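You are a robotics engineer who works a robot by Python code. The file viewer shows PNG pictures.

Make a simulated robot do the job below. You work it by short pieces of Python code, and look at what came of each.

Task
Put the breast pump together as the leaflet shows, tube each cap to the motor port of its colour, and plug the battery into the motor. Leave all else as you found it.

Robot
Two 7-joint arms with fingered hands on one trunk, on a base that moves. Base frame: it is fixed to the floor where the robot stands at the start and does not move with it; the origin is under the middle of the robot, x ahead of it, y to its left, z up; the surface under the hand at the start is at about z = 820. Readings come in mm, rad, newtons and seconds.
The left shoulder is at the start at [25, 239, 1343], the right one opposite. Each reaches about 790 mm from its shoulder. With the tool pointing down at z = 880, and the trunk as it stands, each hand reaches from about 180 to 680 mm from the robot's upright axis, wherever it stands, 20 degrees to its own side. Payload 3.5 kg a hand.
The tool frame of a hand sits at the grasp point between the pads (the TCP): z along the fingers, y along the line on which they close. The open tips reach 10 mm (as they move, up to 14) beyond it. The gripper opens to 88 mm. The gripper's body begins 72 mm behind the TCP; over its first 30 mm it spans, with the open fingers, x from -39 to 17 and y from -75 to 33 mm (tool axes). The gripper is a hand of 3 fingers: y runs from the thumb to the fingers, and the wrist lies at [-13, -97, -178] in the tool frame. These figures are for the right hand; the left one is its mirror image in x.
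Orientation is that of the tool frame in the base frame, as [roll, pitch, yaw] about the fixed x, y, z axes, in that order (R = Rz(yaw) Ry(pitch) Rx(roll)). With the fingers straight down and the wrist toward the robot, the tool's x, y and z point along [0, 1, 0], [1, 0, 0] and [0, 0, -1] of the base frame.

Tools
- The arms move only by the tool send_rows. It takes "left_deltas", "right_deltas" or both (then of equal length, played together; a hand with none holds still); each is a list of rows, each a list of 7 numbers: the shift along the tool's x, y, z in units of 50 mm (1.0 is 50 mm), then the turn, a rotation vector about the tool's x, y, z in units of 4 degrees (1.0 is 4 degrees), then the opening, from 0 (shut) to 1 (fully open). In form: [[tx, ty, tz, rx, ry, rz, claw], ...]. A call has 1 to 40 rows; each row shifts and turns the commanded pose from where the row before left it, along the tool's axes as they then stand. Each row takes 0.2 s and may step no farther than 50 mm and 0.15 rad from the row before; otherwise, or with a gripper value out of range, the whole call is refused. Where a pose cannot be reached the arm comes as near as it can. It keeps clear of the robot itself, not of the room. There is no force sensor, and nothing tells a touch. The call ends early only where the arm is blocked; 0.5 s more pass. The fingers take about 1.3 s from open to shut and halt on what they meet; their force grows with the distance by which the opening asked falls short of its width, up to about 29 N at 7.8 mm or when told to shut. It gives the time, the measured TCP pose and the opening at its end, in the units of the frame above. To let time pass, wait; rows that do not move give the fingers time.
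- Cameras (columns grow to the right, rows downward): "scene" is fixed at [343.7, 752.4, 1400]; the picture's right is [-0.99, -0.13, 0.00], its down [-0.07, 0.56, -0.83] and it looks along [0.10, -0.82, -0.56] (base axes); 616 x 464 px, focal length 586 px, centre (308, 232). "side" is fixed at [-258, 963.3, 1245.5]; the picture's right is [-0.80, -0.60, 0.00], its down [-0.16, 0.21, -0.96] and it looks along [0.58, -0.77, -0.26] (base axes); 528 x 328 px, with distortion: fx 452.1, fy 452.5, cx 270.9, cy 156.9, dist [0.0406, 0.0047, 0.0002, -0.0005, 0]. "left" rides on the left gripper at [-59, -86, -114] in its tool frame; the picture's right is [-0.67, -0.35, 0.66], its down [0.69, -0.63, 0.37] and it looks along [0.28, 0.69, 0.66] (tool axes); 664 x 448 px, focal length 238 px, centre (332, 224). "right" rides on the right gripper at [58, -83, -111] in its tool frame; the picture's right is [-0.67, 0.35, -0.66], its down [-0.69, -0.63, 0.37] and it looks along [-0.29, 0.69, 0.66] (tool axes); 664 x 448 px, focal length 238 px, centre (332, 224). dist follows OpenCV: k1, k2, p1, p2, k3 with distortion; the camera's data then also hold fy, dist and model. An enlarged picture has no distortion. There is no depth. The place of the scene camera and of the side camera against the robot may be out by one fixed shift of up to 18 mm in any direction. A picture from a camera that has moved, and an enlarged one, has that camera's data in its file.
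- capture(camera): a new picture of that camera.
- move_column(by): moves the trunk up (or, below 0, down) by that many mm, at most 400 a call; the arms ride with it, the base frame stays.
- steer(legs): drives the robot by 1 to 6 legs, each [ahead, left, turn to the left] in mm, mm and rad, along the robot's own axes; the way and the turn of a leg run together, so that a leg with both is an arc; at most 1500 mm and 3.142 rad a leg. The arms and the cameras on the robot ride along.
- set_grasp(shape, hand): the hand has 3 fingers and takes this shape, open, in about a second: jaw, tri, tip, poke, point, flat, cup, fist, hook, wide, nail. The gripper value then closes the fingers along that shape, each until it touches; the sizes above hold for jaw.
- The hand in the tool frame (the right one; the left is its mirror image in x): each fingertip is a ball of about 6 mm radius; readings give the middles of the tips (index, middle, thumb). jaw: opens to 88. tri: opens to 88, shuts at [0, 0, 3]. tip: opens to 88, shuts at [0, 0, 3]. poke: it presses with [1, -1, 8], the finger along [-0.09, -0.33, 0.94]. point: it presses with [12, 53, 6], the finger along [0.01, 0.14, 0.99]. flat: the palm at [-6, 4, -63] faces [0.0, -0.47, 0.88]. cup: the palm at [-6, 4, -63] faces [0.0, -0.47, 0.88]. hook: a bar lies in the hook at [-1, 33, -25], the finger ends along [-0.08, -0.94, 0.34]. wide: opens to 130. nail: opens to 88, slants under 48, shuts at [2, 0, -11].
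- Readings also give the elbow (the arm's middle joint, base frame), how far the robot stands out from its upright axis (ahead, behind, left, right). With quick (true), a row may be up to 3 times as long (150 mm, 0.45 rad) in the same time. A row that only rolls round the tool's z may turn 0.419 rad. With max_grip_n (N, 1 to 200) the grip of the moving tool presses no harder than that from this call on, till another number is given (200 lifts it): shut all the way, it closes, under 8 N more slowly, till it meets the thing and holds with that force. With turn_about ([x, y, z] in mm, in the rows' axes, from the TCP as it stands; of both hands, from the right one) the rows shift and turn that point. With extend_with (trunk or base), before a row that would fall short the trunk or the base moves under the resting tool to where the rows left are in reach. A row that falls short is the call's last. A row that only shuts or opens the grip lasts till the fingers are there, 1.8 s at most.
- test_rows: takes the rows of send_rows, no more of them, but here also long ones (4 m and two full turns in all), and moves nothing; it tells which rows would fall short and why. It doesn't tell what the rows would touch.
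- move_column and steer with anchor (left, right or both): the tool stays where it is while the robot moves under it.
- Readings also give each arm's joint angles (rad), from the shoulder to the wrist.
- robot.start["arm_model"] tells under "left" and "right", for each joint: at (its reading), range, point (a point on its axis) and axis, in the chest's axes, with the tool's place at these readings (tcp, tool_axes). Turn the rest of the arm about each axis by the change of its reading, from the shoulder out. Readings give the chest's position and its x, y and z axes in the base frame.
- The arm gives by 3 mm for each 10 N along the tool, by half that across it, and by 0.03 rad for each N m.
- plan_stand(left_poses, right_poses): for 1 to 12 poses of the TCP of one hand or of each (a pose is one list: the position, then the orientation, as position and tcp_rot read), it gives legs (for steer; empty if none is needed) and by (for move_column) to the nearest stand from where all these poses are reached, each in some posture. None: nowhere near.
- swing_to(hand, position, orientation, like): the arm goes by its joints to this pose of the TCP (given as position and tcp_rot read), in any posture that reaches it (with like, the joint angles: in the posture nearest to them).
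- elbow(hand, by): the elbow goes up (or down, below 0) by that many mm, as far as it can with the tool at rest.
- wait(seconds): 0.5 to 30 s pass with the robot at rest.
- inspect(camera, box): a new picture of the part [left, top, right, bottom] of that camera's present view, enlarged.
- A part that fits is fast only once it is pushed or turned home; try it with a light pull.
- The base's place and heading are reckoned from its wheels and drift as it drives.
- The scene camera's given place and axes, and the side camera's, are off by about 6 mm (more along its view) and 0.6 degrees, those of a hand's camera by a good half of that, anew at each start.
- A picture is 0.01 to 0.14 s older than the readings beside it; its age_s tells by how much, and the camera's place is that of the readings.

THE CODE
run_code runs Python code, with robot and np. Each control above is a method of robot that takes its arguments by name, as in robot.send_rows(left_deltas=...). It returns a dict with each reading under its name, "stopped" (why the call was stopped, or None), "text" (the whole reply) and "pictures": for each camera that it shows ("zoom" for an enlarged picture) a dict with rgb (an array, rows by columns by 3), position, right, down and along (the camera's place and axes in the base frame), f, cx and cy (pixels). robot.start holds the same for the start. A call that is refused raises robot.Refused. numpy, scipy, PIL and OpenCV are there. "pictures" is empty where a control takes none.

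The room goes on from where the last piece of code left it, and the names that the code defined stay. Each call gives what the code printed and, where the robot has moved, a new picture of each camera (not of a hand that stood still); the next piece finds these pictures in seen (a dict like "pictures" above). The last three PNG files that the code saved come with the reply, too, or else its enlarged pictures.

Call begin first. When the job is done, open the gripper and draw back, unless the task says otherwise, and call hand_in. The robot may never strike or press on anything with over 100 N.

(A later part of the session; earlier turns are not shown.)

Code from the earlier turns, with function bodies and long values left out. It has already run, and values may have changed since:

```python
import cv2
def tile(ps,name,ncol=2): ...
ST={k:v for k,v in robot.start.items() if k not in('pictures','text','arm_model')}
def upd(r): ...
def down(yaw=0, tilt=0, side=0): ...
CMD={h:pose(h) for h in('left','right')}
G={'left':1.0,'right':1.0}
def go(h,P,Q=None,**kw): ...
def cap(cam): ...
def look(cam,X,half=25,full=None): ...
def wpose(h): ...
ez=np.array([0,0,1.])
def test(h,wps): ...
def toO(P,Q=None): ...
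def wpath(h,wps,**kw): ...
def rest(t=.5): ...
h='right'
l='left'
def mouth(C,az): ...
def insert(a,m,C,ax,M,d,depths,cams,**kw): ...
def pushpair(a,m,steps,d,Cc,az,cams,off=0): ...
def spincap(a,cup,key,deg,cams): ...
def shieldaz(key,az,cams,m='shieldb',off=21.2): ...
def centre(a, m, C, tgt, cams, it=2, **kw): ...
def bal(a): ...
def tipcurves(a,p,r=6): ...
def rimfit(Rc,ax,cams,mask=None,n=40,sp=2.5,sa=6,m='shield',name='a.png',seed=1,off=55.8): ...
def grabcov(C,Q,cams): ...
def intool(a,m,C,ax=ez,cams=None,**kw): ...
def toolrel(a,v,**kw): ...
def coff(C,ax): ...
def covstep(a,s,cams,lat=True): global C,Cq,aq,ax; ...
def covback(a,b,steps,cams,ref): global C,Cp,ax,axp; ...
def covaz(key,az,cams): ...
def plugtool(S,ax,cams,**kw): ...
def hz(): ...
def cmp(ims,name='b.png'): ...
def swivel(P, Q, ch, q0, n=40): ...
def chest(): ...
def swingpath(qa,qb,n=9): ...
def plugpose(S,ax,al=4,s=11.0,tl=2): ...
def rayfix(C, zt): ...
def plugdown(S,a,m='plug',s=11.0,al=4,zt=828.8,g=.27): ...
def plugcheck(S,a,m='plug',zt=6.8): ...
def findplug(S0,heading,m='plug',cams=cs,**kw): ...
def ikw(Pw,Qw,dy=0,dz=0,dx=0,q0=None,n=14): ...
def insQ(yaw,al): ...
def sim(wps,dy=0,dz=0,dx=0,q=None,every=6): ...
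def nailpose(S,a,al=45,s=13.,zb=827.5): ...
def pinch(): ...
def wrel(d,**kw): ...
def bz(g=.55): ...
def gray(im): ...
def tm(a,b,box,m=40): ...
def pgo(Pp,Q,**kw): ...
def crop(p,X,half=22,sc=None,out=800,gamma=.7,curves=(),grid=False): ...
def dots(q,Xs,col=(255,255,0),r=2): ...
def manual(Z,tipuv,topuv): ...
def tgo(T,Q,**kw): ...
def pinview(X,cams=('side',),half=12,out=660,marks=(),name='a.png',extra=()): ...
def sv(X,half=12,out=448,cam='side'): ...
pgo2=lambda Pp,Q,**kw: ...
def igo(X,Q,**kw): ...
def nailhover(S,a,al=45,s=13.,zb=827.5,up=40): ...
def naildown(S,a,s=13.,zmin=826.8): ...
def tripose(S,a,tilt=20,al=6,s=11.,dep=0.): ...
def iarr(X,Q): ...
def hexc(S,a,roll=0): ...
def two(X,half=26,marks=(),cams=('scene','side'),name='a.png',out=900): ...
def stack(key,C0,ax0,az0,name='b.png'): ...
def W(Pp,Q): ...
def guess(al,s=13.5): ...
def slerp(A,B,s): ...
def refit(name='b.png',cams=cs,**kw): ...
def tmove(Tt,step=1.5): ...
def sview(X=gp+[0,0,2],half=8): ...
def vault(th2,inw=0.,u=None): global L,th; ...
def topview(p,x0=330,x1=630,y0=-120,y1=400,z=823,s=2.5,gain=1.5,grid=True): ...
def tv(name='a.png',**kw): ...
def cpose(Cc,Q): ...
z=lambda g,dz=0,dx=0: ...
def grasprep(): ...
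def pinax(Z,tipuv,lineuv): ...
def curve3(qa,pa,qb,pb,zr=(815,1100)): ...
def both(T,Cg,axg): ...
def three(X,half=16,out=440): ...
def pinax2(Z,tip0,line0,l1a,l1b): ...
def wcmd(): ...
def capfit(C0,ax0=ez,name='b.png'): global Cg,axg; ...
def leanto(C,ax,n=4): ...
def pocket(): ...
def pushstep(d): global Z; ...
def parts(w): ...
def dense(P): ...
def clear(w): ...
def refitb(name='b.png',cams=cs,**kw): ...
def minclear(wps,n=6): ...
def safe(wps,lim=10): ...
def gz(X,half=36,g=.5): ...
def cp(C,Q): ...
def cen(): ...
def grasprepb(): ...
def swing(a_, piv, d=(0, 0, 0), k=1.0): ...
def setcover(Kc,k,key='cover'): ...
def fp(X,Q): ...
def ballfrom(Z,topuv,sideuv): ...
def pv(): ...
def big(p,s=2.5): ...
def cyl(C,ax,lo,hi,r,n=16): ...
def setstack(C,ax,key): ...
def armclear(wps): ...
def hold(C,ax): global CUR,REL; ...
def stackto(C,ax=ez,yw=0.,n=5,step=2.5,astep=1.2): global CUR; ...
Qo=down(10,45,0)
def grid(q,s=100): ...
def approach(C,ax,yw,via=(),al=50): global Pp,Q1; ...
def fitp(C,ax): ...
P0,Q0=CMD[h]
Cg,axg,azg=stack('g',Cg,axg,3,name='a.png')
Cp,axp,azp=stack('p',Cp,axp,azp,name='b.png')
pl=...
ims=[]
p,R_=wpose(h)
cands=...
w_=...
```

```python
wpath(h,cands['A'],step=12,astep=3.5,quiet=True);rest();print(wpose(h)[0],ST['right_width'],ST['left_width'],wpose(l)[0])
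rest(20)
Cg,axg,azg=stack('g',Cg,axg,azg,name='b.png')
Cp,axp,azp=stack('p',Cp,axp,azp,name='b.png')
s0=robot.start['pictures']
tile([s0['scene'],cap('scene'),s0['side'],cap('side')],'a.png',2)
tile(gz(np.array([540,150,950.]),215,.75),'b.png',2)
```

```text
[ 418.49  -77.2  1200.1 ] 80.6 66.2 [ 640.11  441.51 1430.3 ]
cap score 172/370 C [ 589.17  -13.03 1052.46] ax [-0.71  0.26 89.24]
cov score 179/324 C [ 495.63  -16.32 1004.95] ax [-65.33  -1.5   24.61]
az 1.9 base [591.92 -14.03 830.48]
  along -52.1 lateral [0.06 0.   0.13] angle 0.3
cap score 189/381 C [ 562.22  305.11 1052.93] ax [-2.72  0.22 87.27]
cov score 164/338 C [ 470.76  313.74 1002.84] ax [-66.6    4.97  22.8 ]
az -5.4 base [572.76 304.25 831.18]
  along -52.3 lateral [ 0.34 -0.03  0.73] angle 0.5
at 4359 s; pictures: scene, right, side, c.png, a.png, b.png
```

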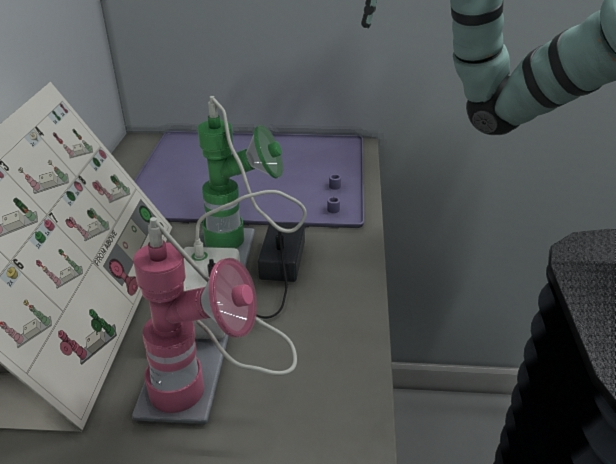

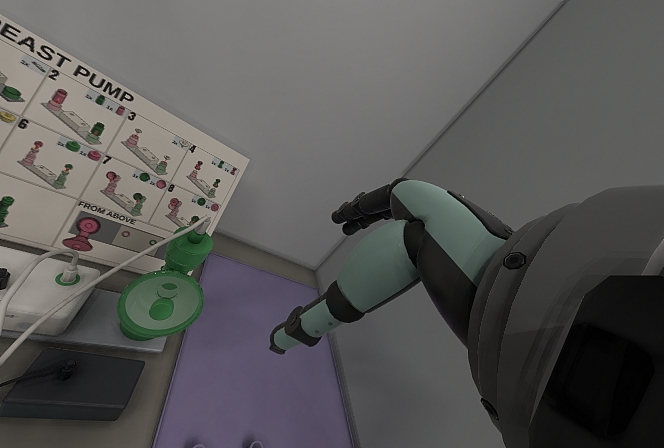

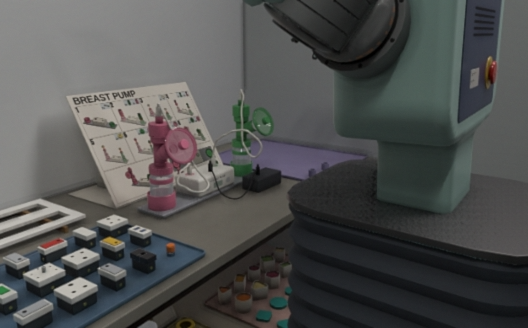

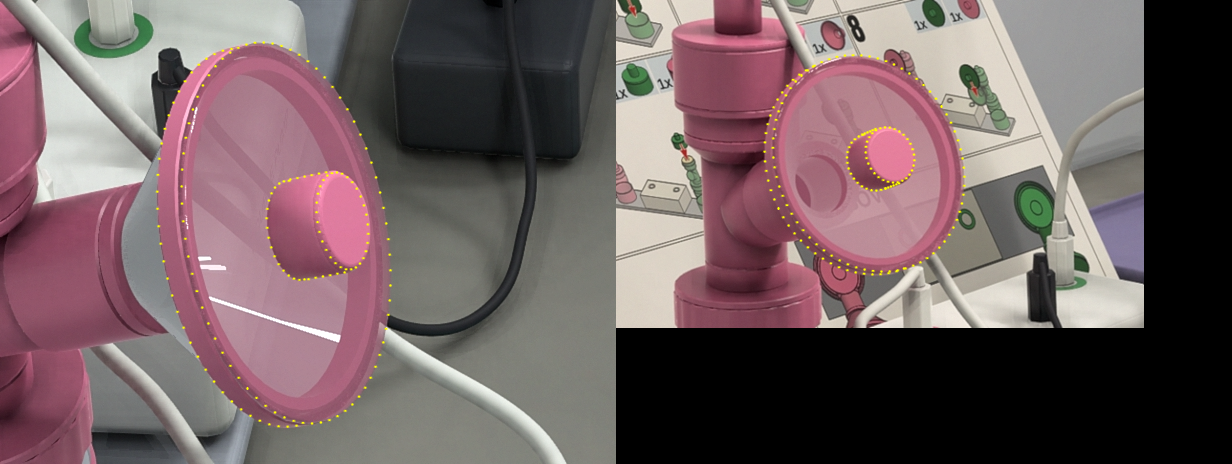

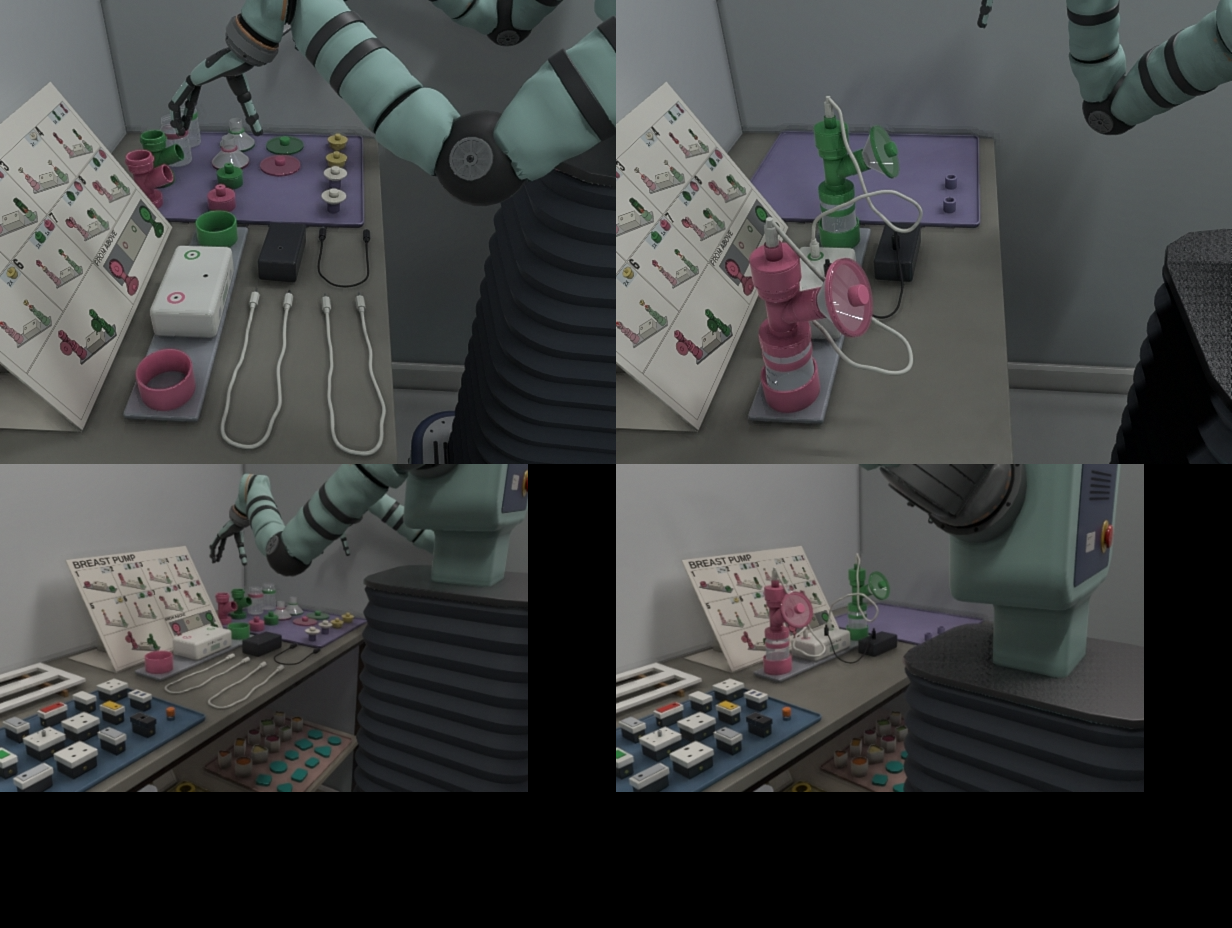

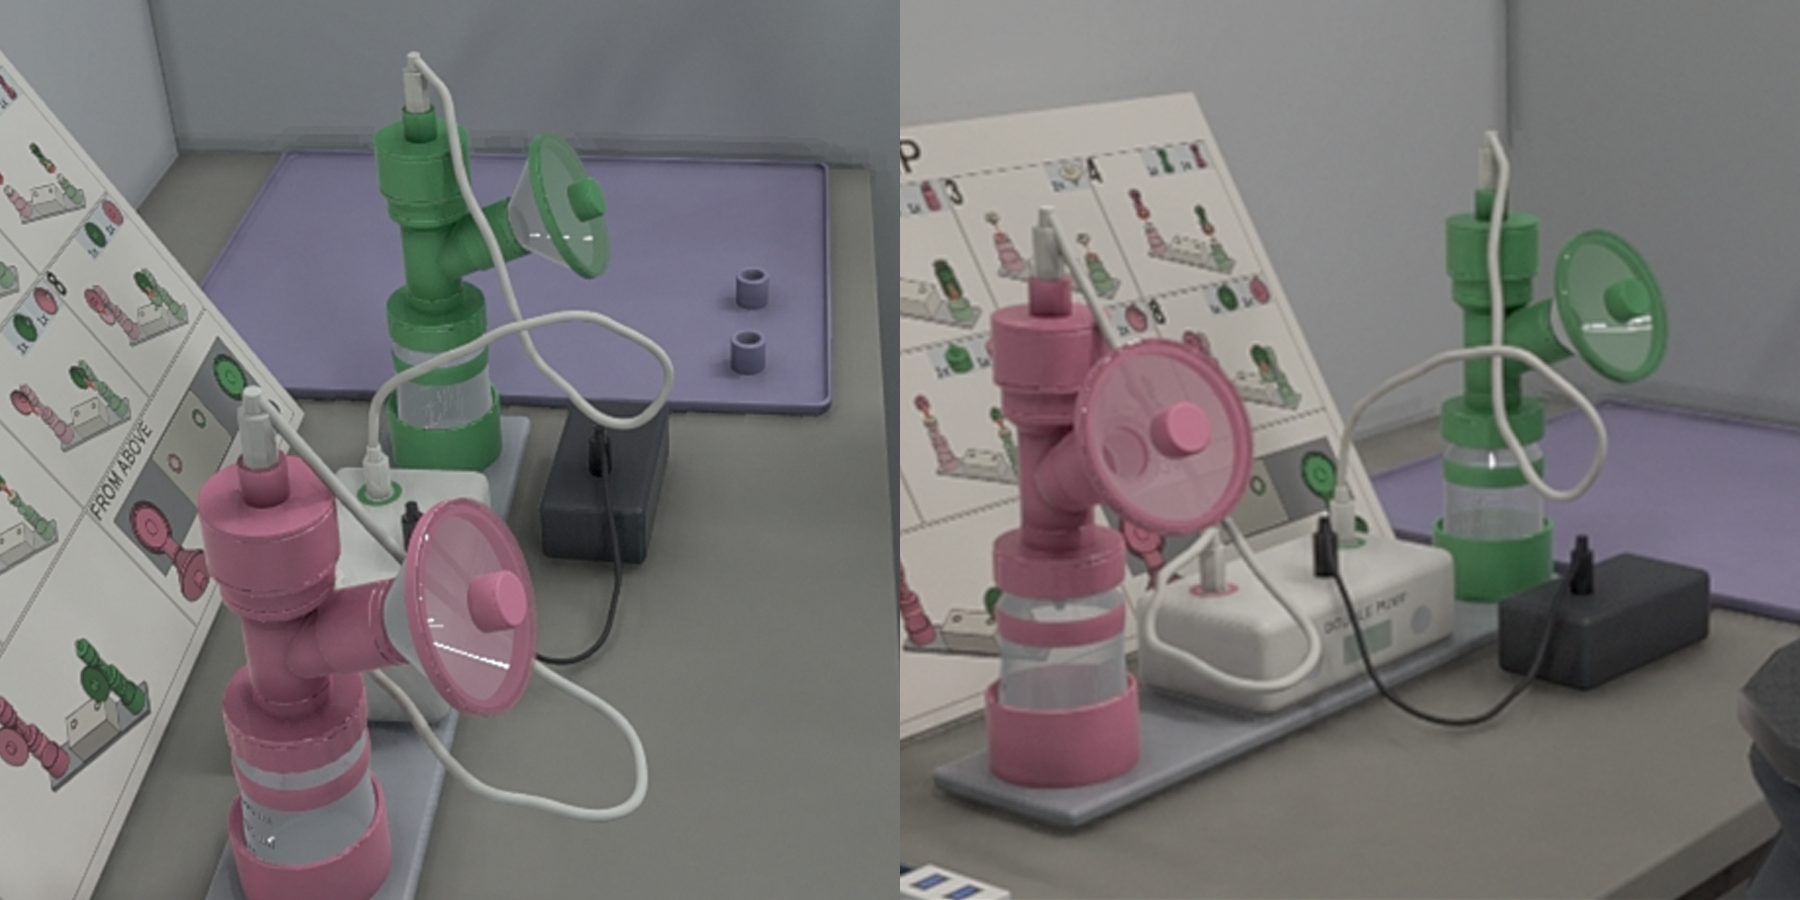

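```python
X=np.array([520,170,950.]);fs=[]
for i in range(5):
    fs.append(cv2.GaussianBlur(np.asarray(look('scene',X,200)['rgb']).astype(np.float32).mean(2),(0,0),1));rest(.7+.13*i)
F=np.array([f/f.mean() for f in fs]);D=(F.max(0)-F.min(0))*fs[0].mean();print(np.percentile(D,[50,99,99.9,100]))
im=np.dstack([np.clip(D*10,0,255)]*3).astype(np.uint8);tile([np.dstack([fs[0]]*3).astype(np.uint8),im],'a.png',2)
Cg,axg=fitp(Cg,axg); Cp,axp=fitp(Cp,axp)
```

```text
[0.54 1.1  1.31 1.82]
cap score 170/370 C [ 589.16  -12.97 1052.46] ax [-0.72  0.33 89.21]
   base [591.94 -14.24 830.48] lean 0.8
cap score 195/381 C [ 562.25  305.02 1052.85] ax [-2.78  0.11 87.22]
   base [573.   304.6  831.11] lean 2.8
at 4370 s; pictures: scene, side, a.png, b.png
```

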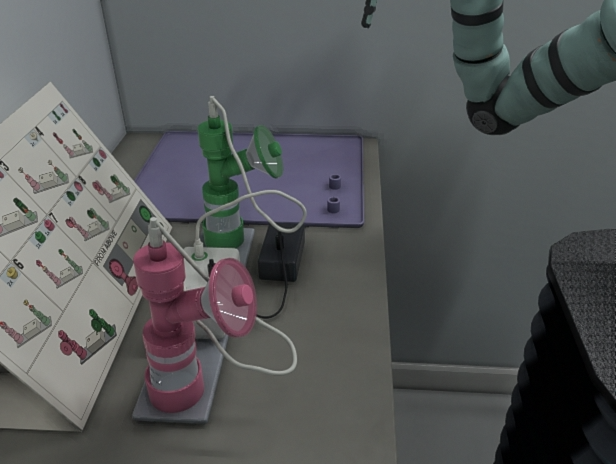

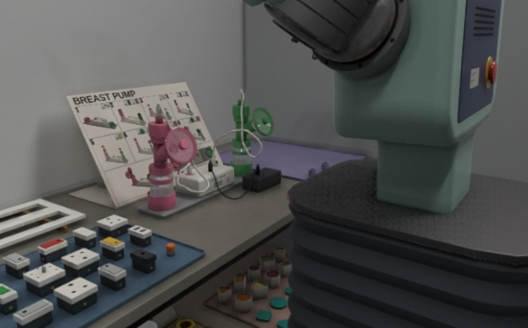

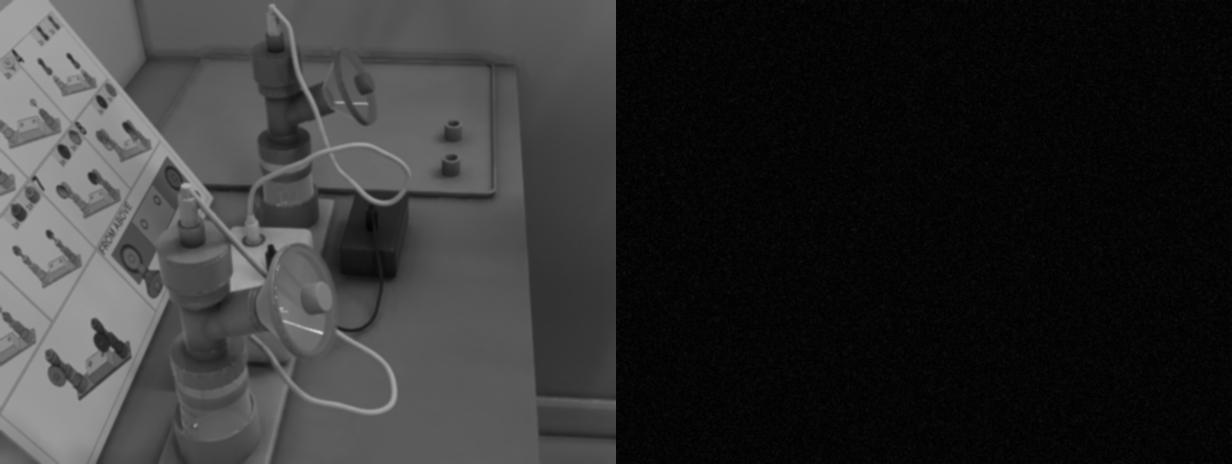

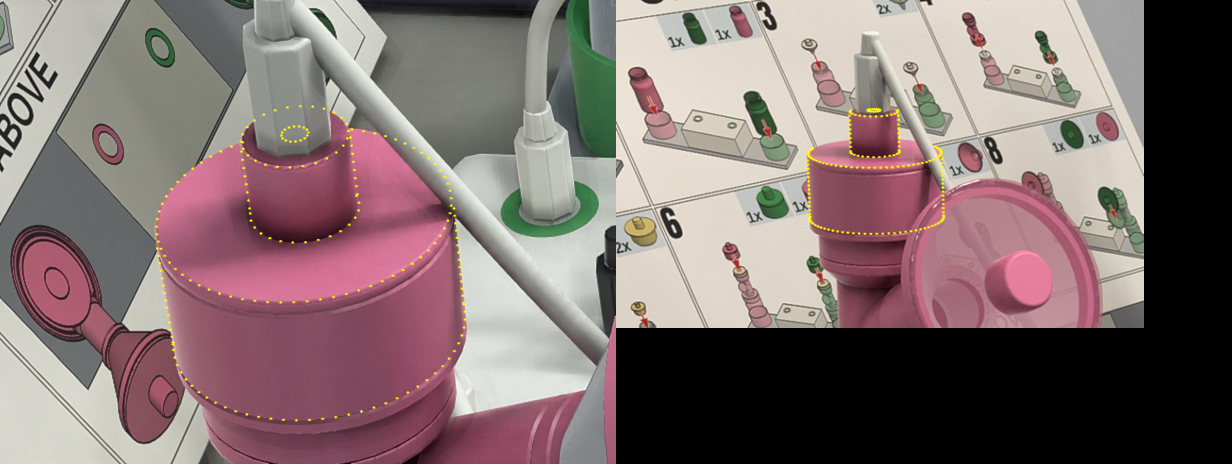

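Request:
hand_in()

```text
Handed in.
```

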